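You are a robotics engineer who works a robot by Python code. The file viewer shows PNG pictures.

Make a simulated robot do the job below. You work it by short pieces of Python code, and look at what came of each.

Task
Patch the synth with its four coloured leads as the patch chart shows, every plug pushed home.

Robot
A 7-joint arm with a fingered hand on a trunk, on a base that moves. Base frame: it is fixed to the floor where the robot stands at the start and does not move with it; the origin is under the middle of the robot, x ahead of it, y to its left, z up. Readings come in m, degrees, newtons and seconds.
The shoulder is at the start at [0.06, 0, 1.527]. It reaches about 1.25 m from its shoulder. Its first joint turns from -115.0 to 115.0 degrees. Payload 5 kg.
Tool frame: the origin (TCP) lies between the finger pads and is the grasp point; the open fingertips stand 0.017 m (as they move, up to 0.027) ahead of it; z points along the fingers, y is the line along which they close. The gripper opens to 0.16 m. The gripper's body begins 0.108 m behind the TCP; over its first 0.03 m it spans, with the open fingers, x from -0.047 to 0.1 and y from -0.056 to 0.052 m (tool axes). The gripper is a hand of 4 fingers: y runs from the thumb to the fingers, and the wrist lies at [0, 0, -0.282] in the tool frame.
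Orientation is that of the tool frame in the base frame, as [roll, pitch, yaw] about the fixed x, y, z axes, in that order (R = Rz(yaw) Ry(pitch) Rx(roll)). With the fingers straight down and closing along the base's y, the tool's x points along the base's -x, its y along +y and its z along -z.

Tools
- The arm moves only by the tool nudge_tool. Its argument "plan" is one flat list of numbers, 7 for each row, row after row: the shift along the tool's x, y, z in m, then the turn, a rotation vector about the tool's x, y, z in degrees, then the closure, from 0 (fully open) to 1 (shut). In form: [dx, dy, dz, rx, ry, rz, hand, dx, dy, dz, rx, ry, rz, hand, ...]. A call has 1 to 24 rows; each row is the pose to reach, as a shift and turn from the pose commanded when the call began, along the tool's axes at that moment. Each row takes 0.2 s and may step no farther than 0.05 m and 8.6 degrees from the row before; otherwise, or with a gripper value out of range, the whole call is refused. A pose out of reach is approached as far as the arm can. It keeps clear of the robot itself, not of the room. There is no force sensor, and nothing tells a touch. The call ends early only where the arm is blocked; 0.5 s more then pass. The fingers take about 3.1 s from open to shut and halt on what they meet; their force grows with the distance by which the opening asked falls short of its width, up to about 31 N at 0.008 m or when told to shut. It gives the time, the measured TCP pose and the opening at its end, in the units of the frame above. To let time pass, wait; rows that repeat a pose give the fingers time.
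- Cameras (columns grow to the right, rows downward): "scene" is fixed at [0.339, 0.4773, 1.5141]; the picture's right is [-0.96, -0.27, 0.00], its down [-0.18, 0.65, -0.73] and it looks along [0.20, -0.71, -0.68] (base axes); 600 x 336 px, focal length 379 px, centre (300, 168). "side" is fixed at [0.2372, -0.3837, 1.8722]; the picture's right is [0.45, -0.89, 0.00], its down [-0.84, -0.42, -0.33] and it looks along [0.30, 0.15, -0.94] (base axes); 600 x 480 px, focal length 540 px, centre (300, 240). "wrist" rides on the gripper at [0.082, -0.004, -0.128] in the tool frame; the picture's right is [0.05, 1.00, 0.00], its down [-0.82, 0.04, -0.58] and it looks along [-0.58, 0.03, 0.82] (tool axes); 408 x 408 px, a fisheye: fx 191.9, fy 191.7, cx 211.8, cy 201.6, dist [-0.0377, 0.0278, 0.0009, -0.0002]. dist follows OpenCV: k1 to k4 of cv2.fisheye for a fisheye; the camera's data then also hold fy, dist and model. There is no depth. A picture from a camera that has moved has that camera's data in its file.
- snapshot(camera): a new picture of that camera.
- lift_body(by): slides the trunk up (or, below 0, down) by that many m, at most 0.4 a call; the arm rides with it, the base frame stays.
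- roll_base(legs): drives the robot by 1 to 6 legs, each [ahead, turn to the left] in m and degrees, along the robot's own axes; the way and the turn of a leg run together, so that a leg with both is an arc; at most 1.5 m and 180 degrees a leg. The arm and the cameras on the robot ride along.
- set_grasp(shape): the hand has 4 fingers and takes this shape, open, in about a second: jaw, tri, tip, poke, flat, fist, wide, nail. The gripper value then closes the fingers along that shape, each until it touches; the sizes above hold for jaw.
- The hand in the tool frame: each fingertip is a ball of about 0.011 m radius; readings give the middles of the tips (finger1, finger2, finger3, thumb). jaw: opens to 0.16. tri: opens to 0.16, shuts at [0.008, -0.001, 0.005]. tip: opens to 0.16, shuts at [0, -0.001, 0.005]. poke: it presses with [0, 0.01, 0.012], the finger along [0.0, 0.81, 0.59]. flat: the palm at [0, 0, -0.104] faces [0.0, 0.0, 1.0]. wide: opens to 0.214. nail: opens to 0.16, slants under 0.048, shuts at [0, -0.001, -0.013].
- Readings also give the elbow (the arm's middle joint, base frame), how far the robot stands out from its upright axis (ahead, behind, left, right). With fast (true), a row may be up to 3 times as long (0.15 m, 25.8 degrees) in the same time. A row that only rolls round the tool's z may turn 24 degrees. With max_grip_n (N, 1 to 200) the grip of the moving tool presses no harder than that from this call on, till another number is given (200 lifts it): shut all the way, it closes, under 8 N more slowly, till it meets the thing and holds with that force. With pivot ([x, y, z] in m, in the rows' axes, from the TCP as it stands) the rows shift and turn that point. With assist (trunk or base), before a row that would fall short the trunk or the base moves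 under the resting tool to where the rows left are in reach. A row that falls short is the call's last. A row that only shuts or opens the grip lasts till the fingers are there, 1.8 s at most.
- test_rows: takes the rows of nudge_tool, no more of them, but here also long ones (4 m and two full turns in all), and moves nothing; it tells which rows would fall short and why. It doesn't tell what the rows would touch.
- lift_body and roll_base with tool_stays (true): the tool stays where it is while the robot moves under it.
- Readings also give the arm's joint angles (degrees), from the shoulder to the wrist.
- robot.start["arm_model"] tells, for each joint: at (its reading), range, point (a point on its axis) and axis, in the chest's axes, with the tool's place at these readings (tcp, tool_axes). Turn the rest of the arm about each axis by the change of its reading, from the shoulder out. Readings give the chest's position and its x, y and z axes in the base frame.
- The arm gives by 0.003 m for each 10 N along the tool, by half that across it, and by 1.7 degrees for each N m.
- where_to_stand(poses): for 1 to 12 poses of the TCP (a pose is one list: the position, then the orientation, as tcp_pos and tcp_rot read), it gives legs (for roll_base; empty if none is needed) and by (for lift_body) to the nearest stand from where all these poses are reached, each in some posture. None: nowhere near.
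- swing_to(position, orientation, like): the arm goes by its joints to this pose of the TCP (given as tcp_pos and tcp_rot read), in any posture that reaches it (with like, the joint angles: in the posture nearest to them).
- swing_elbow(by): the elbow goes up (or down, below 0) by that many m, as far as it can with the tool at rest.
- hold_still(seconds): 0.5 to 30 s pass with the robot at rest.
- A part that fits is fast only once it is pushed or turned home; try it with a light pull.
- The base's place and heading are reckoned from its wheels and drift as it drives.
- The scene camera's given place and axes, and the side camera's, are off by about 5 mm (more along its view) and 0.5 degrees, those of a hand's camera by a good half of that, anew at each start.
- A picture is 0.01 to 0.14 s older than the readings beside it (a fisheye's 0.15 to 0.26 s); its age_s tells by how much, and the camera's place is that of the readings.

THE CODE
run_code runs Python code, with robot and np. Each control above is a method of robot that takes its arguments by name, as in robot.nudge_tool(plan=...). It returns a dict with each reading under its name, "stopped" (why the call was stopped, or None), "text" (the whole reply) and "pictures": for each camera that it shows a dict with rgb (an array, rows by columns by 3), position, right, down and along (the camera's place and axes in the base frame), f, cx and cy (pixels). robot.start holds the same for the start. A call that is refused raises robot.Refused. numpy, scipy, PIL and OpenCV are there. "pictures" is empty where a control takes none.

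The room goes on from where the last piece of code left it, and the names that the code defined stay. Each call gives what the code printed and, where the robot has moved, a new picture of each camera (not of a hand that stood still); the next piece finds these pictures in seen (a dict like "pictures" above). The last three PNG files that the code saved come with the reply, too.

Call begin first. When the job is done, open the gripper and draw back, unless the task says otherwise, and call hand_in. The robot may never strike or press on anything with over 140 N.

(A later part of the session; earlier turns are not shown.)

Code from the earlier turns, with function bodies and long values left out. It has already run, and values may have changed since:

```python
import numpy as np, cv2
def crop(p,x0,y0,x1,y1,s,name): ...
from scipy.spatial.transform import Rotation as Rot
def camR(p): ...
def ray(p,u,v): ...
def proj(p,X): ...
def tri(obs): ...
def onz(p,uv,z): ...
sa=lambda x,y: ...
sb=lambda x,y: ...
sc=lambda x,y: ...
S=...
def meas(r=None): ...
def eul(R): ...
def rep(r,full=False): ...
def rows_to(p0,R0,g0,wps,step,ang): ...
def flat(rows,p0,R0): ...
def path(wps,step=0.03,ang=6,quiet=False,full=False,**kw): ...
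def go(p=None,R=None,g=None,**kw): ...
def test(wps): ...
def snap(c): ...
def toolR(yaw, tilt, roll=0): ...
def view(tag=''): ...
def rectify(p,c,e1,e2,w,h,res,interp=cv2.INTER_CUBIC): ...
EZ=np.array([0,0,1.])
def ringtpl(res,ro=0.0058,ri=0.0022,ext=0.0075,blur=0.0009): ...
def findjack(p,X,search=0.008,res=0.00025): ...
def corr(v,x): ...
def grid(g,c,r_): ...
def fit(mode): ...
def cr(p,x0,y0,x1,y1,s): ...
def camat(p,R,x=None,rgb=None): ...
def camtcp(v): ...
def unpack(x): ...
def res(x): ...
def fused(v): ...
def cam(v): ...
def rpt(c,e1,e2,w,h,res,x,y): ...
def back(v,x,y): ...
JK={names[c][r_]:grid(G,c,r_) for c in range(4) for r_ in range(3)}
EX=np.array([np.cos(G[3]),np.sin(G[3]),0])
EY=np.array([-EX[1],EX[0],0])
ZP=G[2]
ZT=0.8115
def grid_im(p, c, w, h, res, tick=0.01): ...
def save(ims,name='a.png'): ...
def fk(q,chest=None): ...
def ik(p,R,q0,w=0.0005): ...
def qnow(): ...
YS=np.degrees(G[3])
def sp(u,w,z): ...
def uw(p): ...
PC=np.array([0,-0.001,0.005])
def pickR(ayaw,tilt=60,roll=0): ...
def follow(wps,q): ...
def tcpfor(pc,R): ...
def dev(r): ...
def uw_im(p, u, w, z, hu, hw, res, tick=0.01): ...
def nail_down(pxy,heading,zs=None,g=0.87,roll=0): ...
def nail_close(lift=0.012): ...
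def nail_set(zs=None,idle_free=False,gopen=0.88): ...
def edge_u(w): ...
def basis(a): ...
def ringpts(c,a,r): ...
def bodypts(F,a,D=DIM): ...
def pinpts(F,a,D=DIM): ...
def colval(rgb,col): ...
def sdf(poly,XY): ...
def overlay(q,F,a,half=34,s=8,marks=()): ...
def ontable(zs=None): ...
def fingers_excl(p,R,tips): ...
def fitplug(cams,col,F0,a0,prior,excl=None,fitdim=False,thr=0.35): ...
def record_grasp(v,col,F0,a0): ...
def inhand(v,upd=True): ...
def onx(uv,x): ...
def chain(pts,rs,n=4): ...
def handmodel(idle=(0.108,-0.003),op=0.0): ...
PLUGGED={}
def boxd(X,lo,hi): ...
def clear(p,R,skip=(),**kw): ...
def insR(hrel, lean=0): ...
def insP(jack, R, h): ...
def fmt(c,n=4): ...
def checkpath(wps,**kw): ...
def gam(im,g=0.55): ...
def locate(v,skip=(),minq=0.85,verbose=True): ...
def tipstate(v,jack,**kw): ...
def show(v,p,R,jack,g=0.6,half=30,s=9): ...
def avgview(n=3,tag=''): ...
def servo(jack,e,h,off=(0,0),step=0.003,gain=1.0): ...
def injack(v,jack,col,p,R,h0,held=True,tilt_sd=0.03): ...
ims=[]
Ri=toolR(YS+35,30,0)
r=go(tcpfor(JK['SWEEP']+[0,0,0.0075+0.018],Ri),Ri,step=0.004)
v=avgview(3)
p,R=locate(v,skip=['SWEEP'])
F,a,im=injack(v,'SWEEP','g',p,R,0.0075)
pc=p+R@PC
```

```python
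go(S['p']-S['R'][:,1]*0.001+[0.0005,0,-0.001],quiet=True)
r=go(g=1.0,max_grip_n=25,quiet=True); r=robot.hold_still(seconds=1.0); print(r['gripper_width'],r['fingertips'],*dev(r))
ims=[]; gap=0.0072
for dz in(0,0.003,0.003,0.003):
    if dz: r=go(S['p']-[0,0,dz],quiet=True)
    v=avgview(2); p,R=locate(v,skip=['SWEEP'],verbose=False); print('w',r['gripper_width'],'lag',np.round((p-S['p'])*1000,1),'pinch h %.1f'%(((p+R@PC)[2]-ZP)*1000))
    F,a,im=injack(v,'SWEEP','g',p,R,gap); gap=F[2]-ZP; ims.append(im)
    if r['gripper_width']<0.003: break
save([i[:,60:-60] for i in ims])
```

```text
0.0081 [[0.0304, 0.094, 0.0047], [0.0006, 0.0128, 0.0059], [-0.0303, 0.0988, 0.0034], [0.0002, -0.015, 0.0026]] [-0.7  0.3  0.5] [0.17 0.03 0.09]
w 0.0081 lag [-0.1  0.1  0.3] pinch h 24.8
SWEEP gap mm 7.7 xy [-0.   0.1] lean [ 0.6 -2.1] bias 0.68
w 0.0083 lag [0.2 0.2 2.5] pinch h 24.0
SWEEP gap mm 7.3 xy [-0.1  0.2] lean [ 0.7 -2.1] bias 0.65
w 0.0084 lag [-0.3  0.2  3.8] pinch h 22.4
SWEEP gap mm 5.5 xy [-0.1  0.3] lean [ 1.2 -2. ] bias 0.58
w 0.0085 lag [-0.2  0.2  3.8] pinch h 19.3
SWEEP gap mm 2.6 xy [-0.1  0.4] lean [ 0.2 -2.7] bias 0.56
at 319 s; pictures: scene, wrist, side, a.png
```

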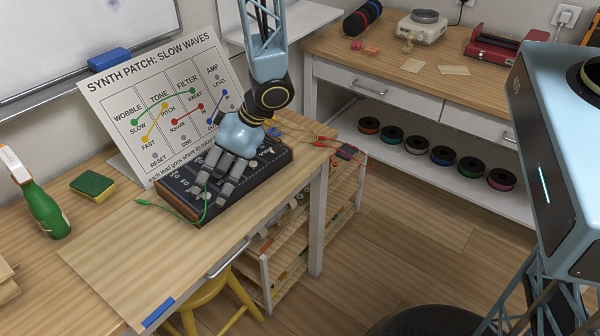

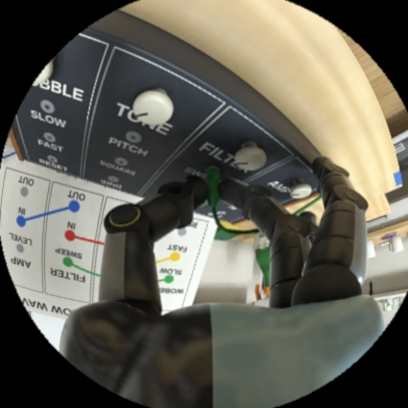

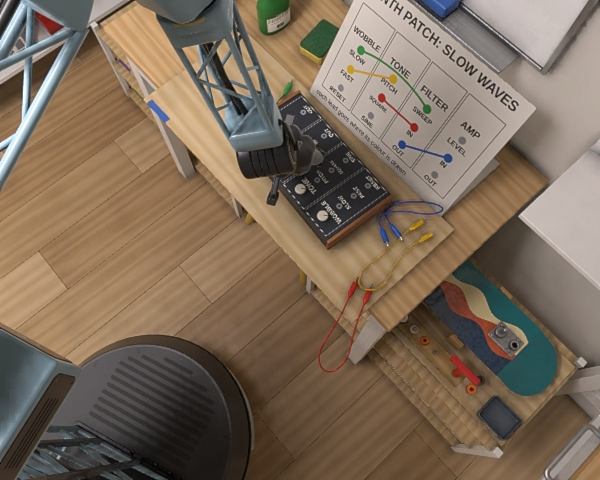

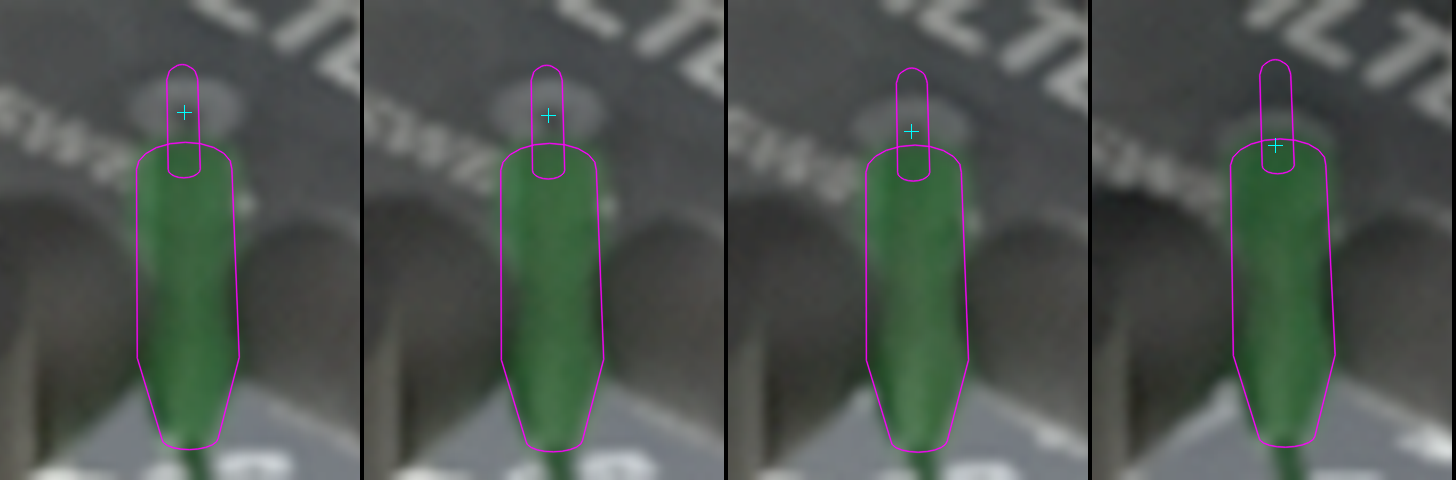

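```python
print(r['fingertips'],[uw(p+R@np.array(t)) for t in r['fingertips']][0])
ims=[]
for dz in(0.003,0.002):
    r=go(S['p']-[0,0,dz],quiet=True)
    v=avgview(2); p,R=locate(v,skip=['SWEEP']); print('w',r['gripper_width'],r['fingertips'][0],'lag',np.round((p-S['p'])*1000,1),np.round(Rot.from_matrix(R@S['R'].T).as_rotvec(degrees=True),2),'pinch h %.1f'%(((p+R@PC)[2]-ZP)*1000))
    F,a,im=injack(v,'SWEEP','g',p,R,gap-0.001); gap=F[2]-ZP; ims.append(im)
save(ims)
```

```text
[[0.0304, 0.094, 0.0047], [0.0006, 0.0128, 0.0059], [-0.0295, 0.0982, 0.0038], [0.0002, -0.015, 0.0026]] [0.6285 0.2606 0.8599]
loc 6 jacks; shift [0.2 0.1 2.4] [-0.   0.  -0.1] rms px 0.07
w 0.0086 [0.0295, 0.0949, 0.0044] lag [ 0.1 -0.2  4.6] [ 0.07 -0.06 -0.03] pinch h 17.1
SWEEP gap mm 0.7 xy [-0.   0.3] lean [ 0.1 -1.8] bias 0.52
loc 6 jacks; shift [0.2 0.1 3.1] [-0.01 -0.02 -0.09] rms px 0.05
w 0.0086 [0.0295, 0.0949, 0.0044] lag [-0.  -0.2  6.3] [ 0.06 -0.11 -0.05] pinch h 16.8
SWEEP gap mm 0.7 xy [-0.   0.2] lean [ 0.3 -1.4] bias 0.42
at 321 s; pictures: scene, wrist, side, a.png
```

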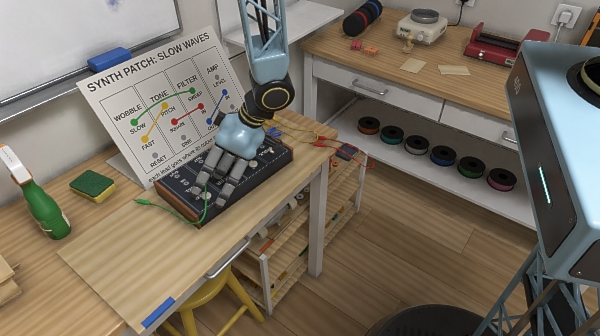

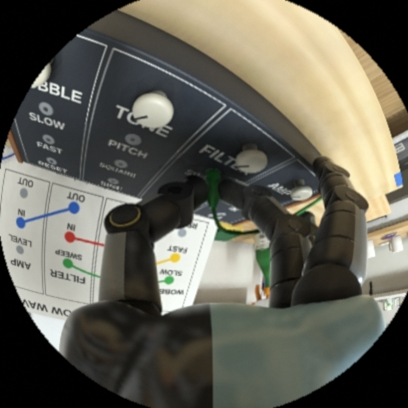

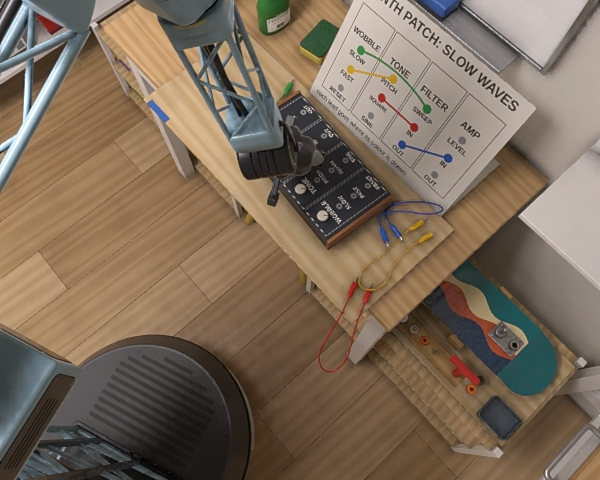

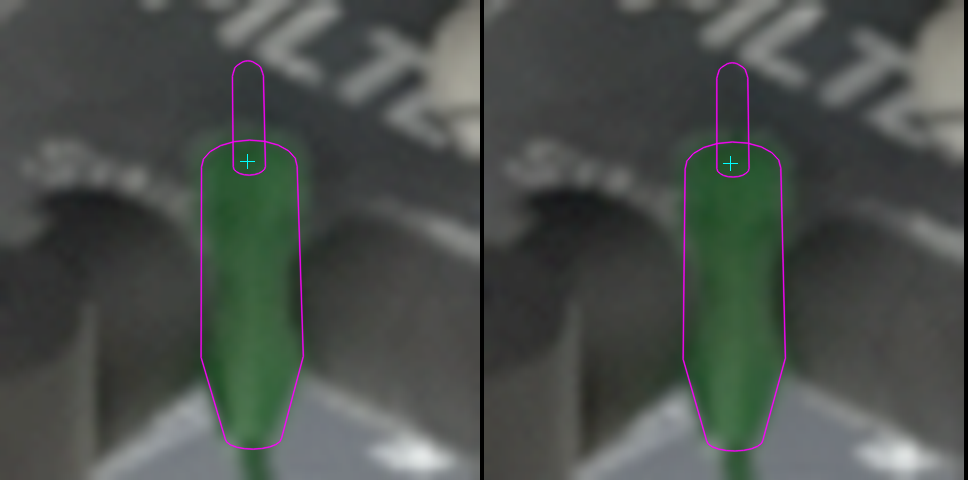

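```python
def release(jack,col,lag):
    go(S['p']+[0,0,lag],step=0.003,quiet=True)
    go(g=0.86,quiet=True); robot.hold_still(seconds=1.0)
    go(S['p']-S['R'][:,2]*0.012+[0,0,0.004],step=0.005,quiet=True)
    v=avgview(3); PLUGGED[jack]=col; p,R=locate(v); F,a,im=injack(v,jack,col,p,R,0.0005)
    return im
im=release('SWEEP','g',0.0063)
go(S['p']-S['R'][:,2]*0.09,step=0.015)
v=avgview(3); p,R=locate(v); F,a,im2=injack(v,'SWEEP','g',p,R,0.0005); save([im,im2])
```

```text
loc 6 jacks; shift [ 0.3 -0.4  0.5] [-0.01  0.05 -0.03] rms px 0.07
SWEEP gap mm 0.9 xy [-0.   0.2] lean [1.4 0.2] bias 0.62
t 327.5 stop None p [ 0.666  -0.1411  0.968 ] rot [-179.9, 30.1, -171.1] w 0.0236 dp_mm [-0.9 -0.4 -1. ] dR [-0.07 -0.11  0.04]
loc 10 jacks; shift [ 0.5 -0.3 -0.2] [ 0.03 -0.01 -0.03] rms px 0.06
SWEEP gap mm 1.4 xy [-0.   0.4] lean [-0.5 -0.5] bias 0.44
at 328 s; pictures: scene, wrist, side, a.png
```

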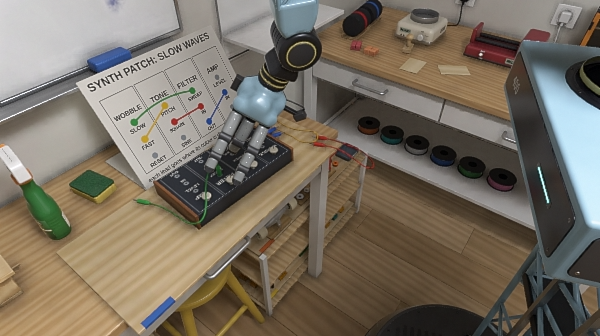

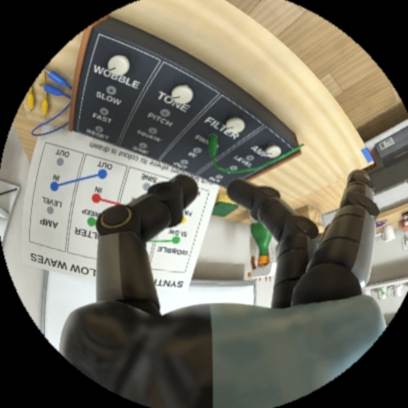

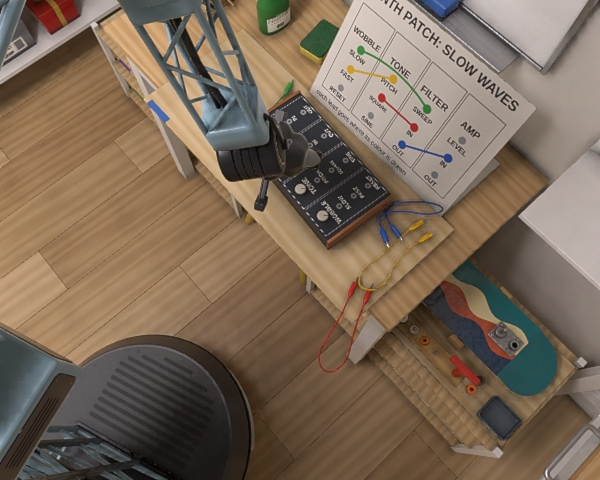

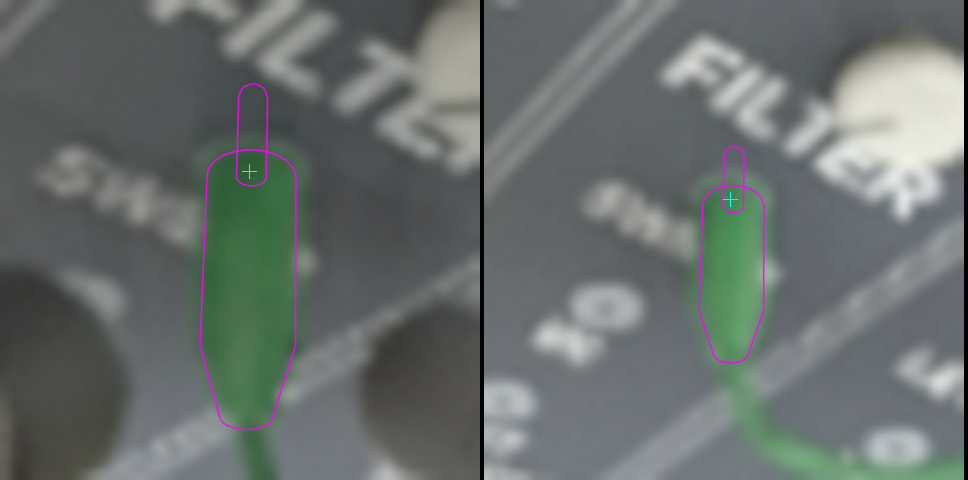

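```python
path([(S['p']+[0,0,0.03],None,None),(sp(0.72,0.42,0.97),toolR(YS+30,0),None)])
r=robot.set_grasp(shape='nail'); S['g']=0
v=view('left'); save(uw_im(cam(v),0.68,0.34,ZT+0.005,0.32,0.38,0.0003,0.02))
save([cr(snap('scene'),100,130,280,280,5)],'b.png')
```

```text
t 330.7 stop None p [0.8304 0.058  0.9736] rot [179.8, -0.1, -176.3] w 0.0236 dp_mm [-1.1 -1.1  3.6] dR [ 0.19  0.11 -0.11]
at 332 s; pictures: scene, wrist, side, a.png, b.png
```

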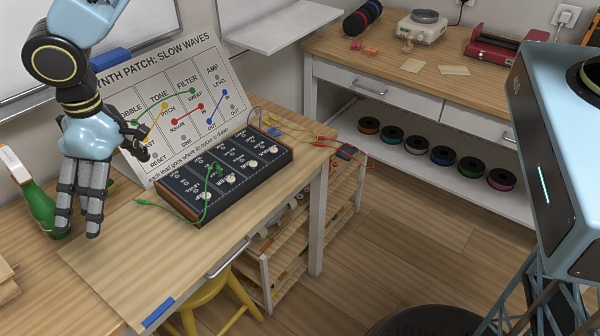

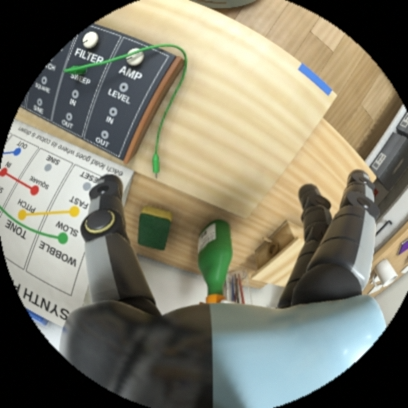

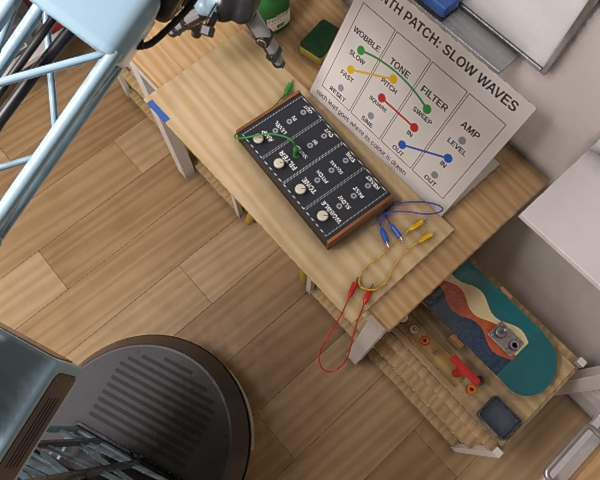

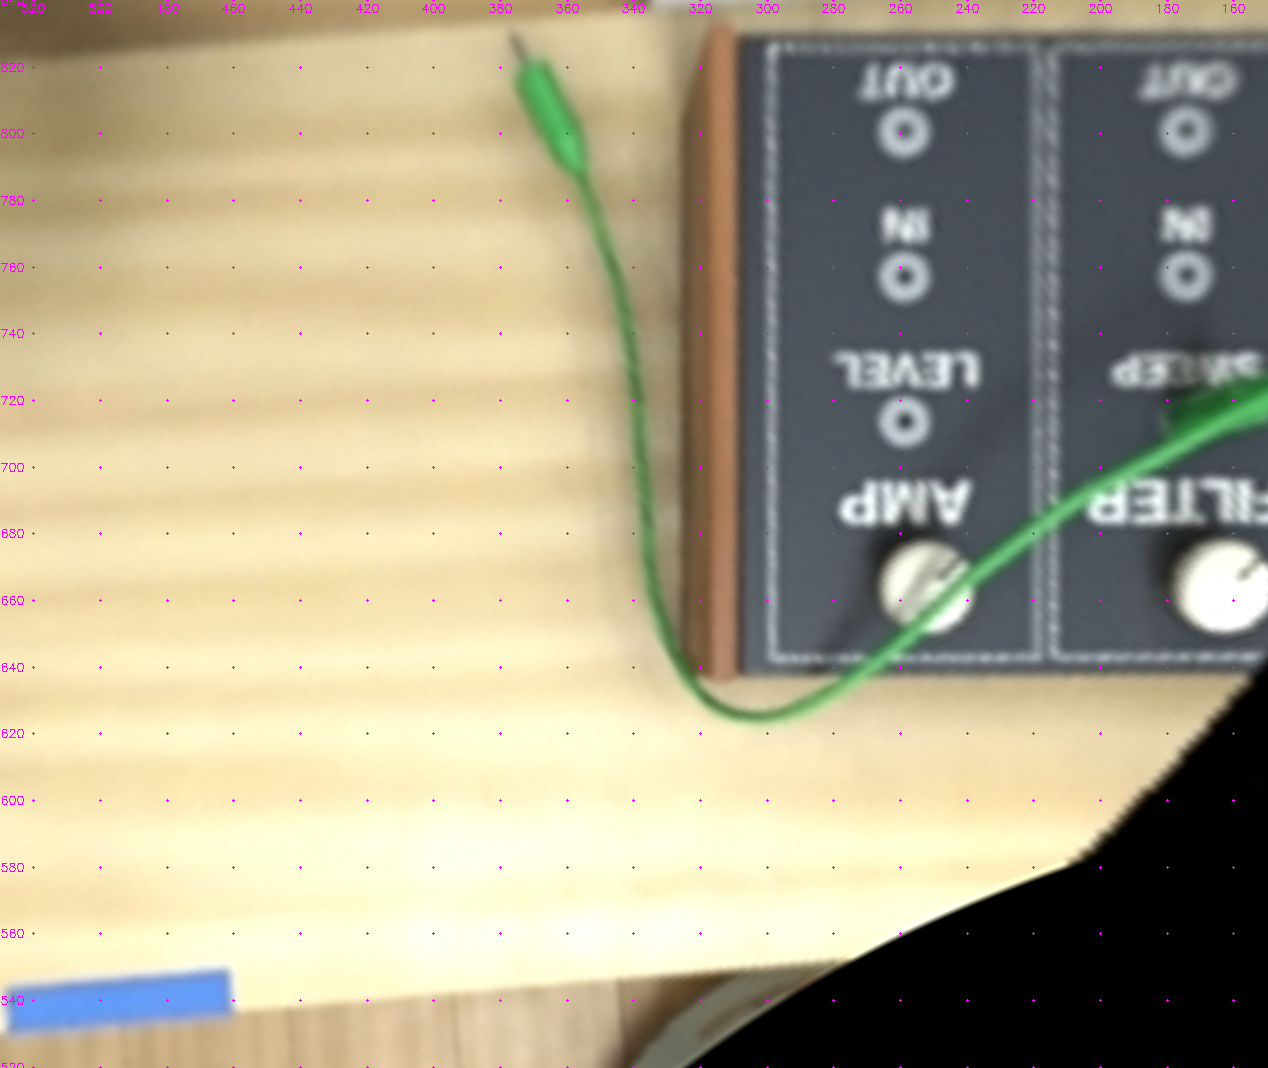

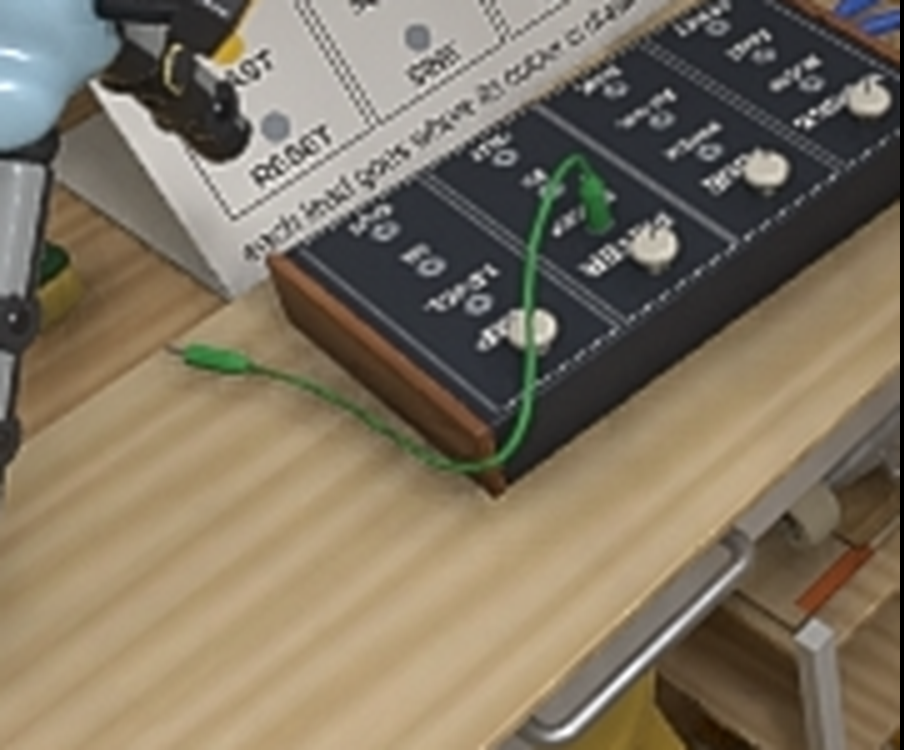

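```python
q=cam(v); F,a,b=fitplug([q],'g',sp(0.819,0.371,ZT+0.005),sp(0.03,0.015,0),ontable(),thr=0.45); print(uw(F),np.degrees(np.arctan2(a@EY,a@EX)))
gp=F-a*0.014; gp[2]=ZT+0.0115
for hr in(25,35,45,55):
    R=toolR(YS+hr,0); print(hr,fmt(clear(tcpfor(gp,R),R,op=0.004),5))
hr=45
w=[(tcpfor(gp+[0,0,0.05],toolR(YS+hr,0)),toolR(YS+hr,0)),(tcpfor(gp,toolR(YS+hr,0)),toolR(YS+hr,0))]
w2=[(sp(0.76,0.42,0.834),toolR(YS+60,0)),(sp(0.64,0.46,0.834),toolR(YS+100,0)),(sp(0.54,0.42,0.834),toolR(YS+135,0)),(sp(0.49,0.36,0.83),toolR(YS+160,0))]
test(w+w2)
```

```text
[0.8179 0.3704 0.8165] 26.23668256671415
25 thumb-synth -1 f2-board -1 thumb-board -0 f1-board 8 f3-board 8
35 f2-board -1 thumb-board -0 thumb-synth 5 f1-board 8 f3-board 8
45 f2-board -1 thumb-board -0 f1-board 8 f3-board 8 thumb-synth 11
55 f2-board -1 thumb-board -0 f1-board 8 f3-board 8 thumb-chart 11
every row is in reach
fingertips at the last pose, as now bent (base frame): [[0.529, -0.001, 0.845], [0.533, 0.044, 0.824], [0.487, 0.042, 0.845], [0.665, 0.171, 0.826]]
at 332 s; pictures: scene, wrist, side
```

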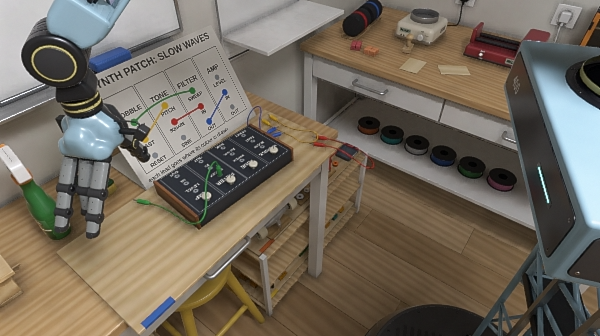

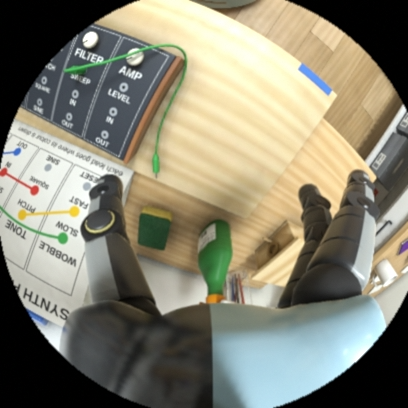

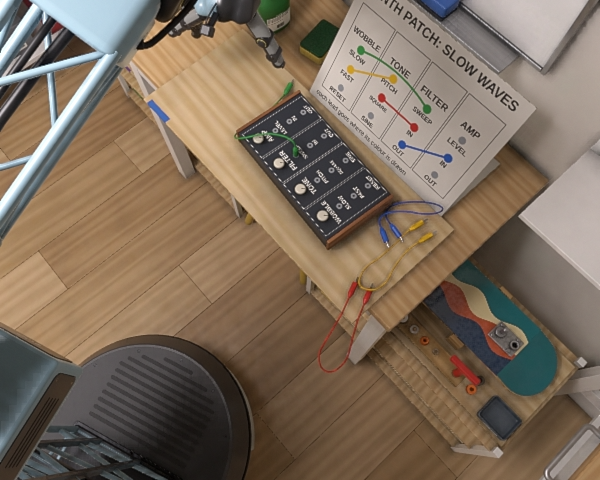

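```python
r=robot.set_grasp(shape='tip'); S['g']=0
go(g=0.89,quiet=True); robot.hold_still(seconds=1.5)
Rg=toolR(YS+38,0); pg=tcpfor(gp,Rg)
checkpath([(pg+[0,0,0.06],Rg),(pg,Rg)],op=0.004)
go(pg+[0,0,0.06],Rg,quiet=True); go(pg+[0,0,0.02],quiet=True); v0=view()
r=go(pg+[0,0,0.004],step=0.008,quiet=True); r=go(pg,step=0.003,quiet=True); print(*dev(r),r['gripper_width']); v1=view()
save([cr(x,120,110,290,260,4) for x in(v0,v1)])
```

```text
clear: f2-board -1 thumb-board -0 thumb-synth 7 thumb-chart 35 f2-synth 48
[-1.   0.6  1.8] [-0.22  0.06 -0.11] 0.0191
at 344 s; pictures: scene, wrist, side, a.png
```

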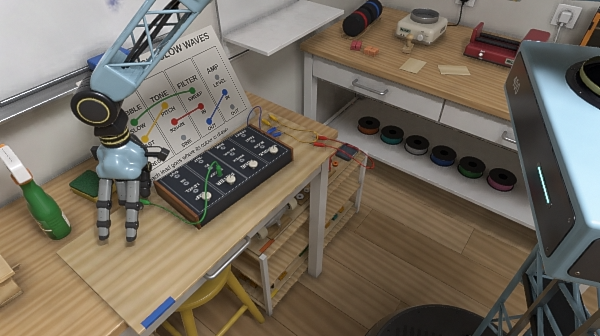

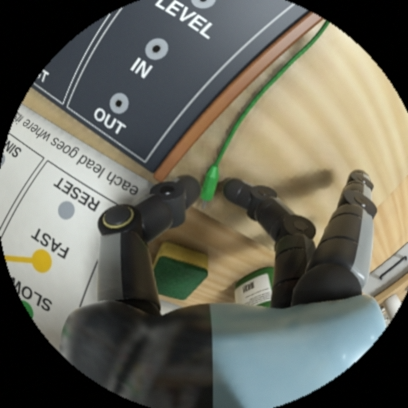

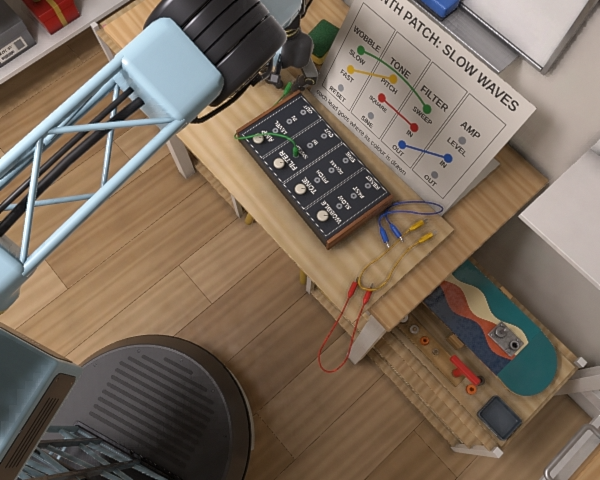

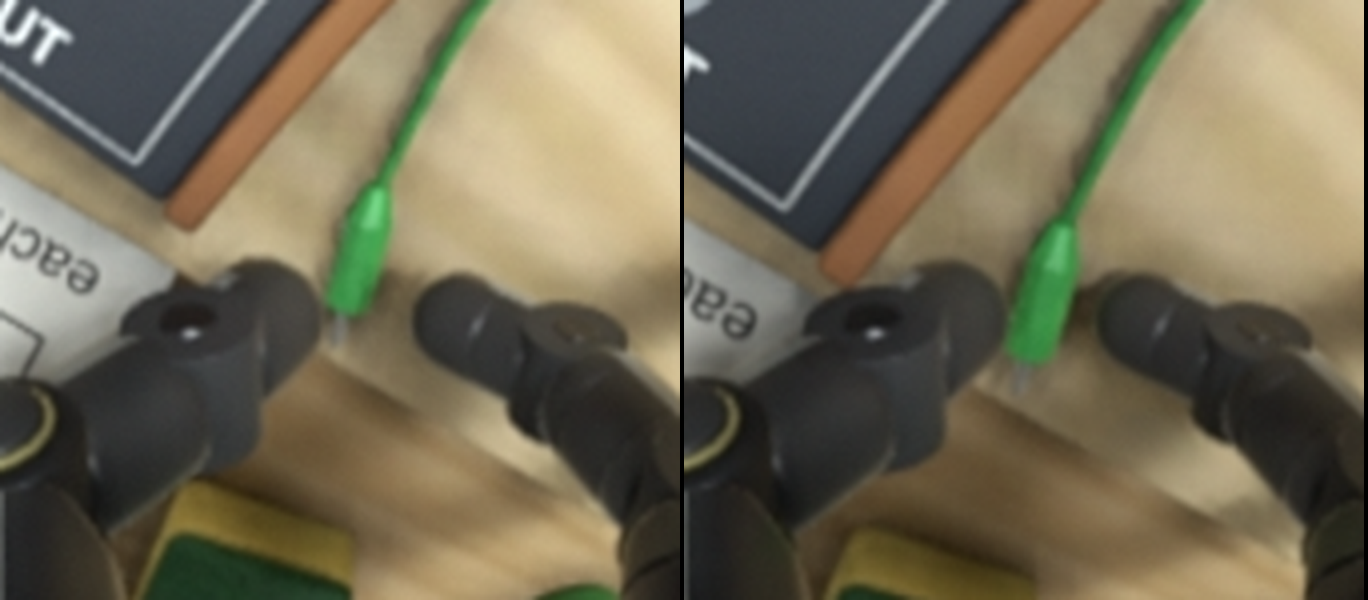

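```python
r=go(g=1.0,max_grip_n=4,quiet=True); r=robot.hold_still(seconds=0.5); print(r['gripper_width'],*dev(r))
z=pg[2]+0.0015
for u_,w_,h_ in[(0.76,0.42,55),(0.66,0.46,90)]:
    r=go(sp(u_,w_,z),toolR(YS+h_,0),step=0.012,ang=5); print(r['joint angles'])
    if r['gripper_width']<0.001: break
v=view(); save([cr(v,120,110,290,260,4)])
```

```text
0.0006 [-1.6  0.7  4.1] [-0.22  0.06 -0.11]
t 347.5 stop None p [0.8689 0.0406 0.8346] rot [-179.4, 0.1, -151.2] w 0.0001 dp_mm [ 1.6 -0.8  5.1] dR [-0.48 -0.38 -0.01]
[14.9, 81.5, 33.7, 66.5, -50.6, 45.9, -87.9]
at 348 s; pictures: scene, wrist, side, a.png
```

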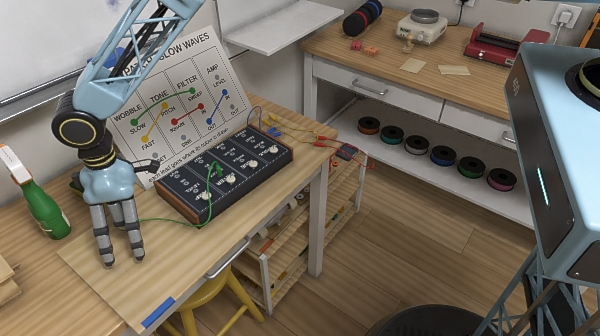

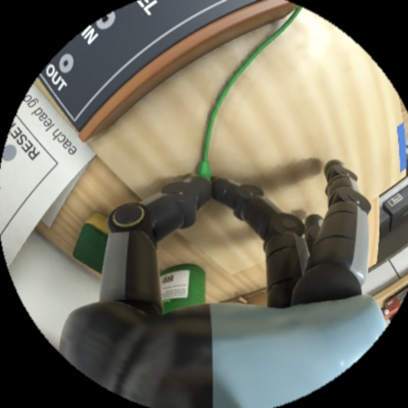

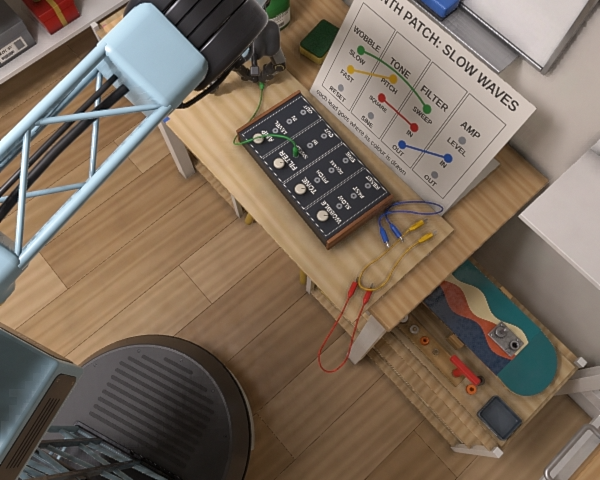

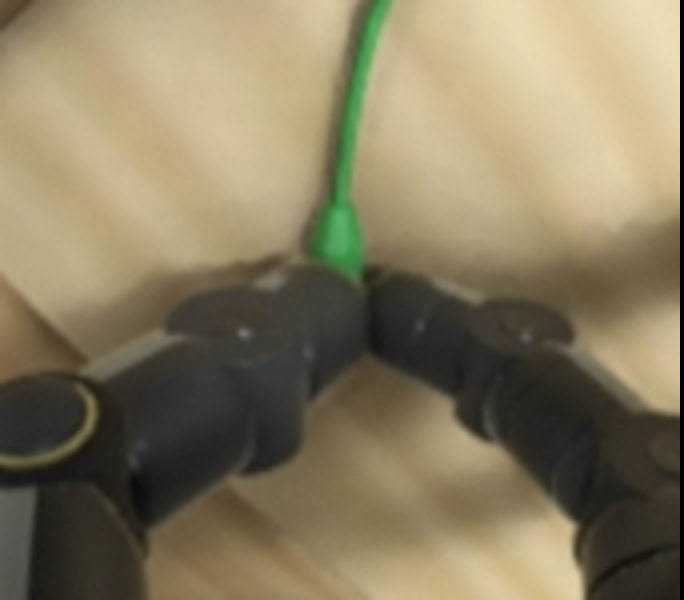

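```python
go(S['p']+[0,0,0.004],g=0.9,quiet=True); go(S['p']+[0,0,0.07],quiet=True)
r=robot.set_grasp(shape='nail'); S['g']=0
go(g=0.87,quiet=True); robot.hold_still(seconds=1.2)
def findplug(v,col,u,w,ang,zs=None):
    q=cam(v); a=sp(np.cos(np.radians(ang)),np.sin(np.radians(ang)),0); zs=ZT if zs is None else zs
    p,R=fused(v); F,a,b=fitplug([q],col,sp(u,w,zs+0.005),a,ontable(zs),excl=fingers_excl(p,R,v['tips']),thr=0.45)
    an=np.degrees(np.arctan2(a@EY,a@EX)); print('face',uw(F),'dir %.1f'%an,'bias %.2f'%b); return F,a,an,overlay(q,F,a)
v=view(); save(uw_im(cam(v),0.75,0.41,ZT+0.005,0.14,0.14,0.0002))
```

```text
at 357 s; pictures: scene, wrist, side, a.png
```

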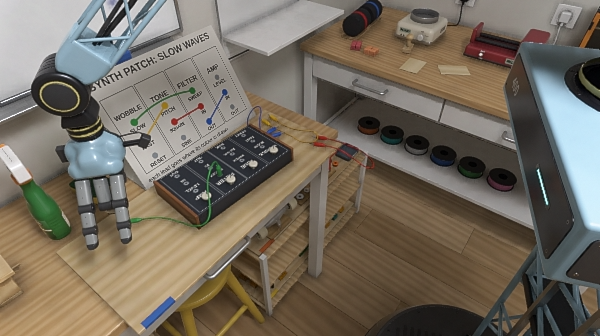

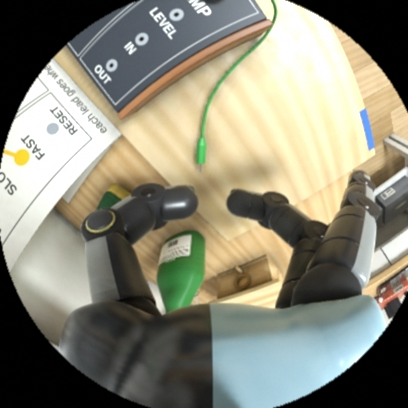

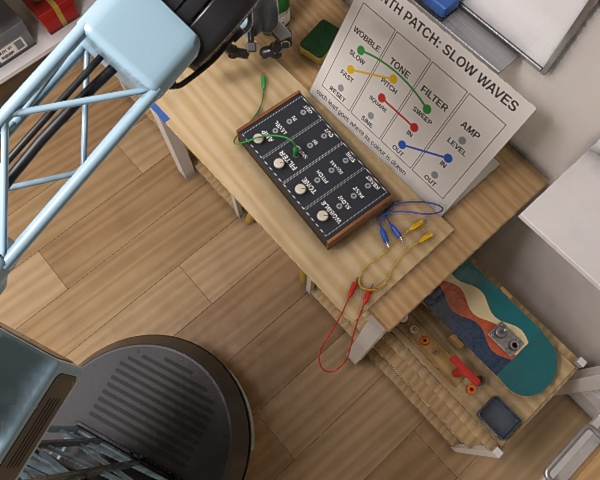

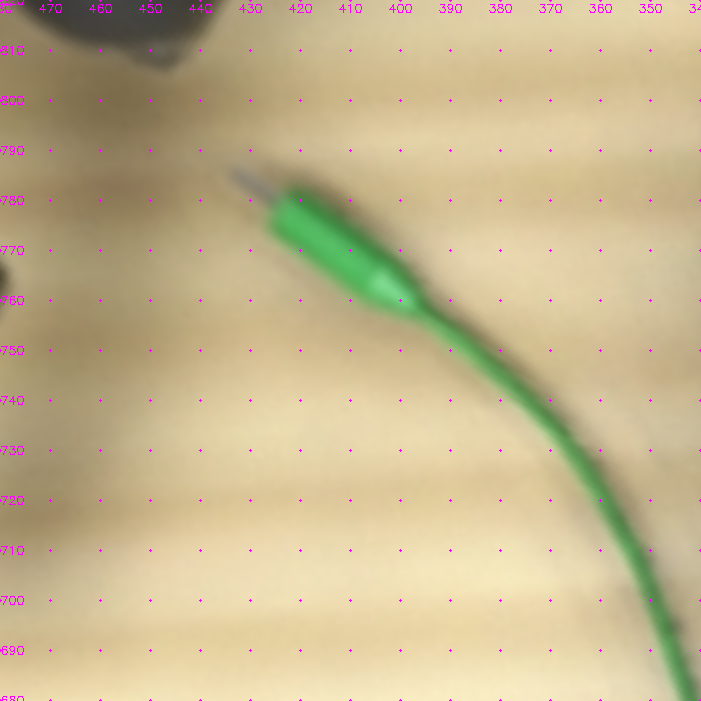

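```python
F,a,an,im=findplug(v,'g',0.7775,0.4225,53)
v1=nail_down(F-a*0.013,YS+an); v2=nail_close(0.016)
save([im,cr(v1,160,140,270,250,4),cr(v2,160,140,270,250,4)])
w2=[(sp(0.72,0.45,0.83),toolR(YS+75,0)),(sp(0.63,0.46,0.83),toolR(YS+105,0)),(sp(0.54,0.43,0.83),toolR(YS+135,0)),(sp(0.485,0.37,0.83),toolR(YS+160,0))]
test(w2)
if S['last']['gripper_width']>0.002:
    path([(p,R,None) for p,R in w2],step=0.015,ang=5,full=True)
```

```text
face [0.7775 0.4226 0.8165] dir 53.7 bias 0.29
down [-0.3 -1.  -0.1] [0.09 0.05 0.15] 0.0213 None
shut [-0.5  2.4  3. ] [0.93 0.37 0.05] 0.0038 [[0.0293, 0.1094, -0.0028], [-0.0004, 0.0119, -0.0115], [-0.0294, 0.109, -0.0031], [-0.0007, -0.0154, -0.0143]]
lift [-1.5 -0.4 -1.2] [0.09 0.05 0.05] 0.0038 [[0.0302, 0.1017, 0.001], [-0.0004, 0.0119, -0.0115], [-0.0297, 0.1038, 0.001], [-0.0007, -0.0154, -0.0143]]
every row is in reach
fingertips at the last pose, as now bent (base frame): [[0.545, 0.026, 0.829], [0.59, 0.11, 0.842], [0.503, 0.068, 0.829], [0.61, 0.129, 0.844]]
t 369.7 stop None p [0.5965 0.1184 0.8289] rot [179.8, 0.1, -46.3] w 0.0038 dp_mm [-2.   0.5 -1.1] dR [-0.07  0.21 -0.11]
  tips [[0.0302, 0.0991, 0.0017], [-0.0004, 0.0119, -0.0115], [-0.0301, 0.101, 0.0023], [-0.0007, -0.0154, -0.0143]] 
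  q [15.7, 71.1, 32.1, 111.4, -88.7, 30.2, -139.4] elbow [0.5302, -0.1112, 1.5074] chest [0.0001, 0.0008, 1.3814] base [-0.0044, 0.0011, 0.0]
at 370 s; pictures: scene, wrist, side, a.png
```

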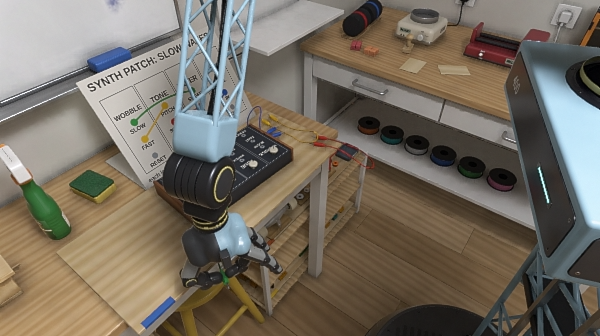

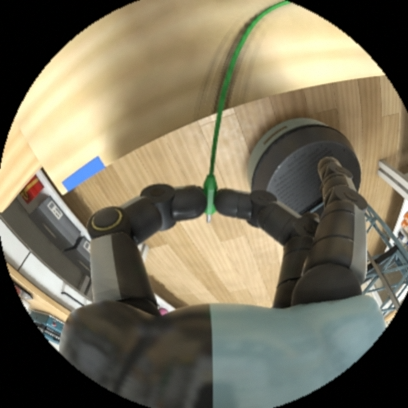

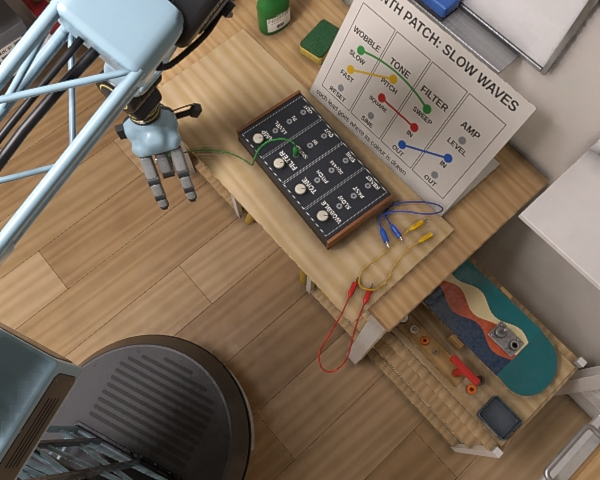

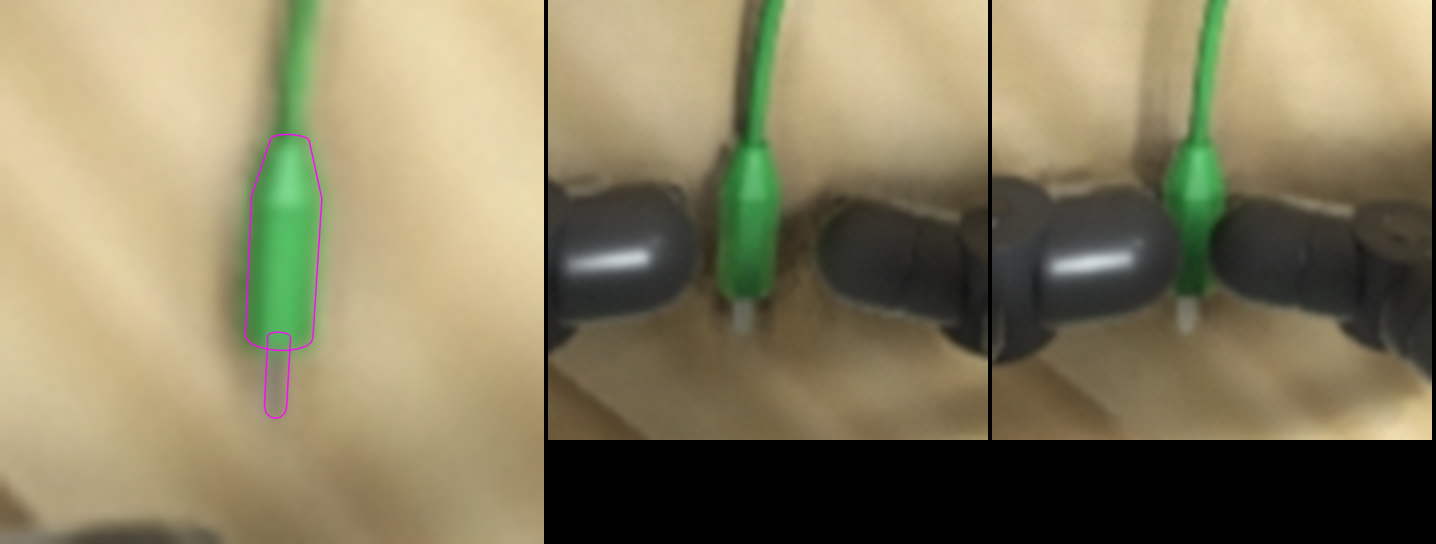

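```python
go(S['p']*[1,1,0]+[0,0,0.803],step=0.008,quiet=True)
go(g=0.95,quiet=True); go(g=0.82,quiet=True); robot.hold_still(seconds=1.5); a=view()
go(S['p']+[0,0,0.07],step=0.015,quiet=True); b=view(); robot.hold_still(seconds=2); c=view()
save([cr(x,140,90,290,270,3.3) for x in(a,b,c)])
save([cr(snap('scene'),150,140,300,336,4),cr(snap('side'),120,100,320,240,4)],'b.png')
```

```text
at 379 s; pictures: scene, wrist, side, a.png, b.png
```

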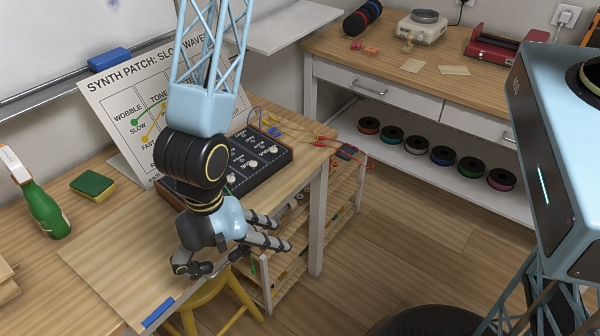

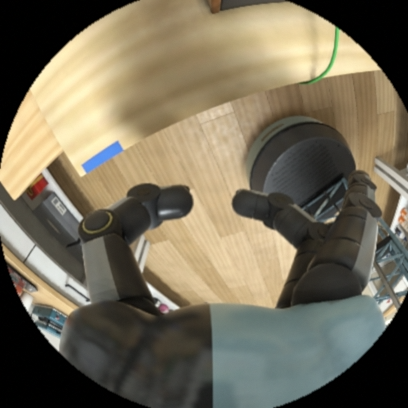

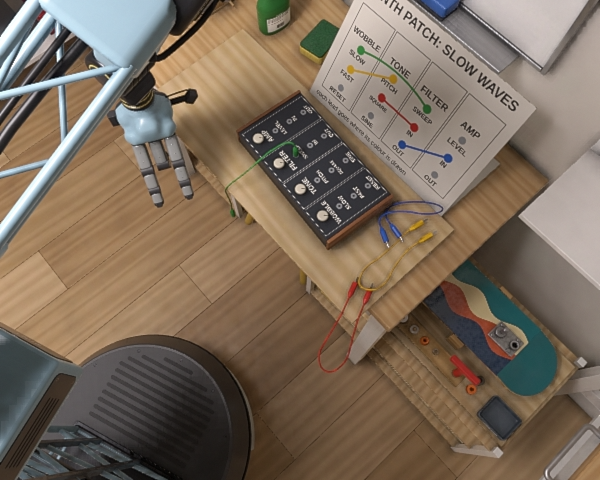

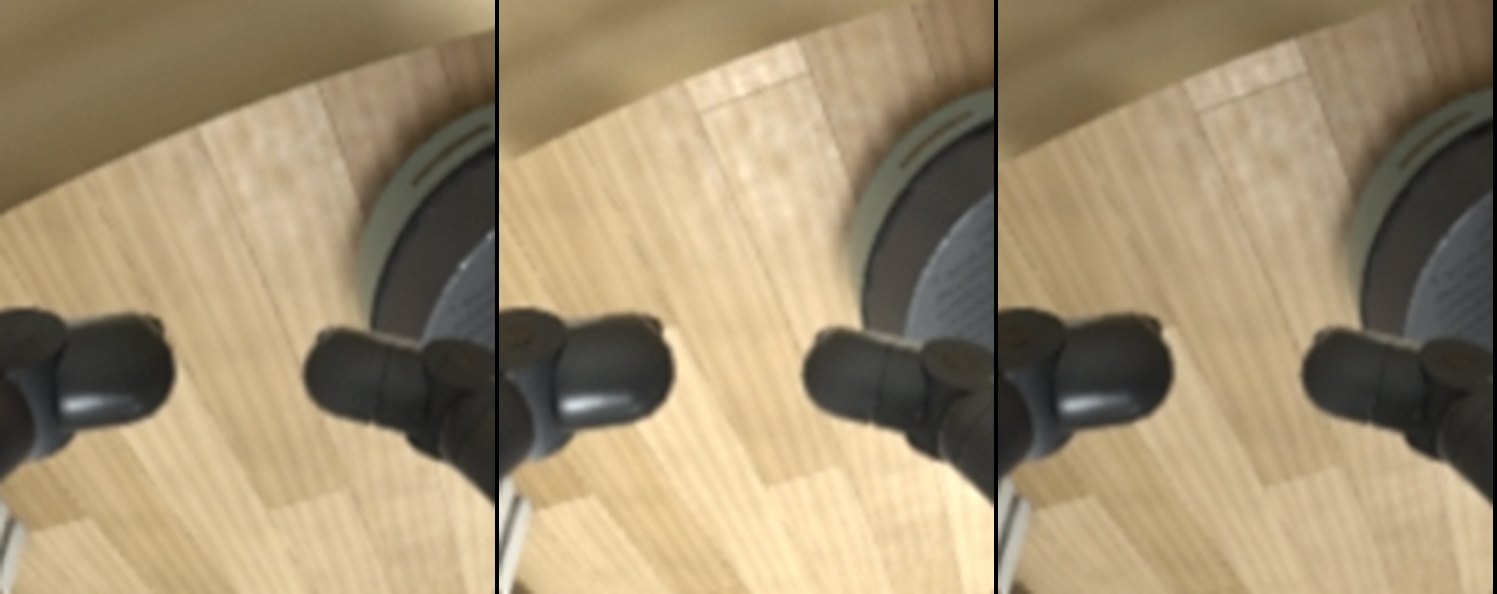

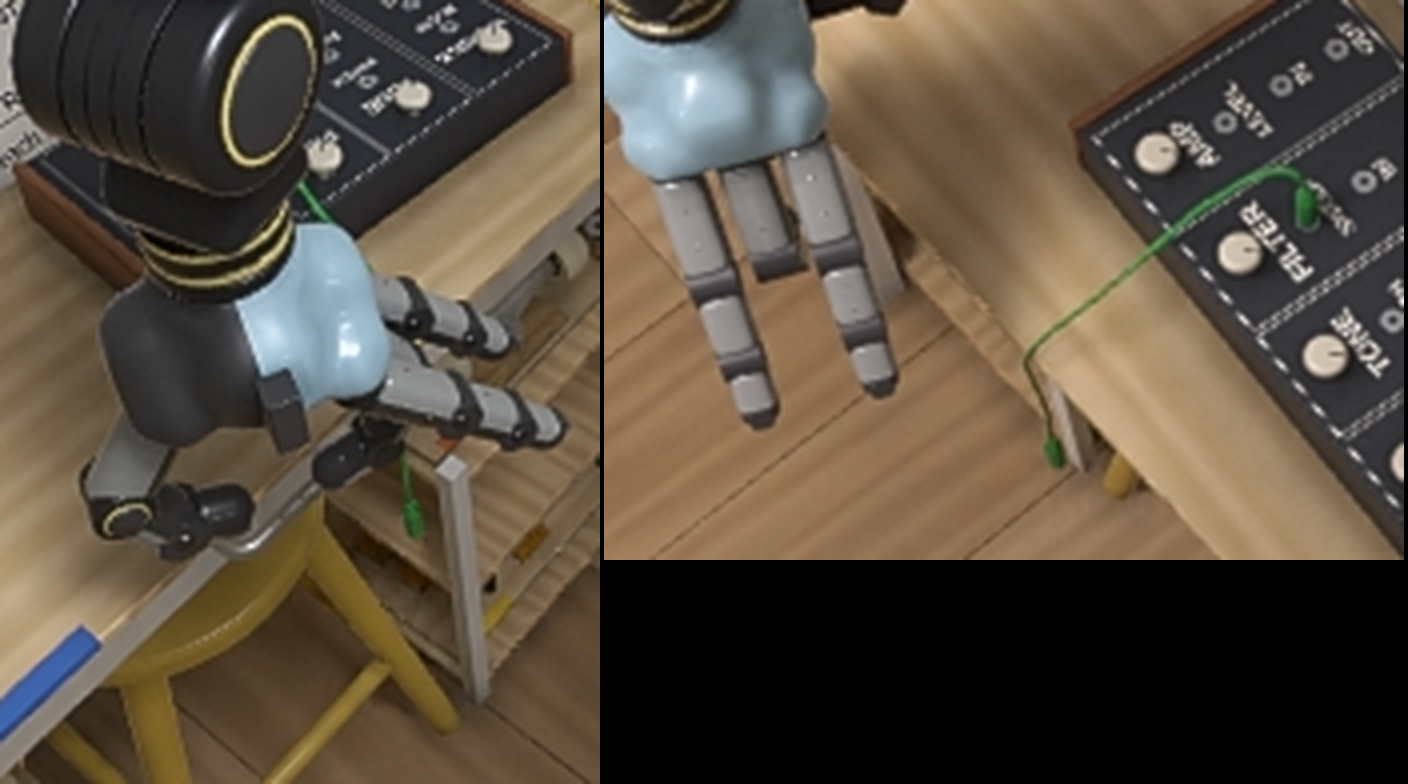

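```python
s_=snap('side'); c_=snap('scene')
def fixcam(p):
    q=dict(p); q['position']=p['position']-np.array([-0.0003,0.0035,0.005]); return q
X,e=tri([(fixcam(s_),(120+(1054-604)/4-.5,100+452/4-.5)),(fixcam(c_),(150+415/4-.5,140+518/4-.5))]); print(uw(X),e)
r=robot.set_grasp(shape='tip'); S['g']=0
w=[(sp(0.47,0.36,0.95),S['R']),(sp(0.46,0.33,0.95),toolR(YS+80,0)),(sp(0.44,0.27,0.92),toolR(YS+5,10)),(sp(0.45,uw(X)[1],X[2]+0.06),toolR(YS+5,35))]
checkpath(w,op=0.01); test(w)
path([(p,R,0.84) for p,R in w],ang=7,full=True)
v=view('hang'); crop(v,0,0,408,408,3,'a.png')
```

```text
[0.5493 0.2512 0.6536] [1.2321940316083184, 1.1546180888316726]
clear: f3-board 65 thumb-board 77 f2-board 84 f1-board 102 thumb-synth 158
every row is in reach
fingertips at the last pose, as now bent (base frame): [[0.528, 0.155, 0.709], [0.549, 0.107, 0.708], [0.574, 0.137, 0.743], [0.484, -0.058, 0.71]]
t 387.7 stop None p [0.514  0.0267 0.711 ] rot [179.7, 34.9, 158.4] w 0.0262 dp_mm [-0.7 -0.1 -2.6] dR [ 0.27  0.   -0.24]
  tips [[0.0299, 0.1246, -0.0152], [-0.0006, 0.0243, 0.0057], [-0.03, 0.1248, -0.0153], [0.0006, -0.0266, 0.0041]] 
  q [19.7, 94.2, 23.4, 122.4, -160.6, 74.9, 70.9] elbow [0.5321, -0.1501, 1.3052] chest [0.0004, 0.0008, 1.3819] base [-0.0044, 0.0011, 0.0]
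at 388 s; pictures: scene, wrist, side, a.png
```

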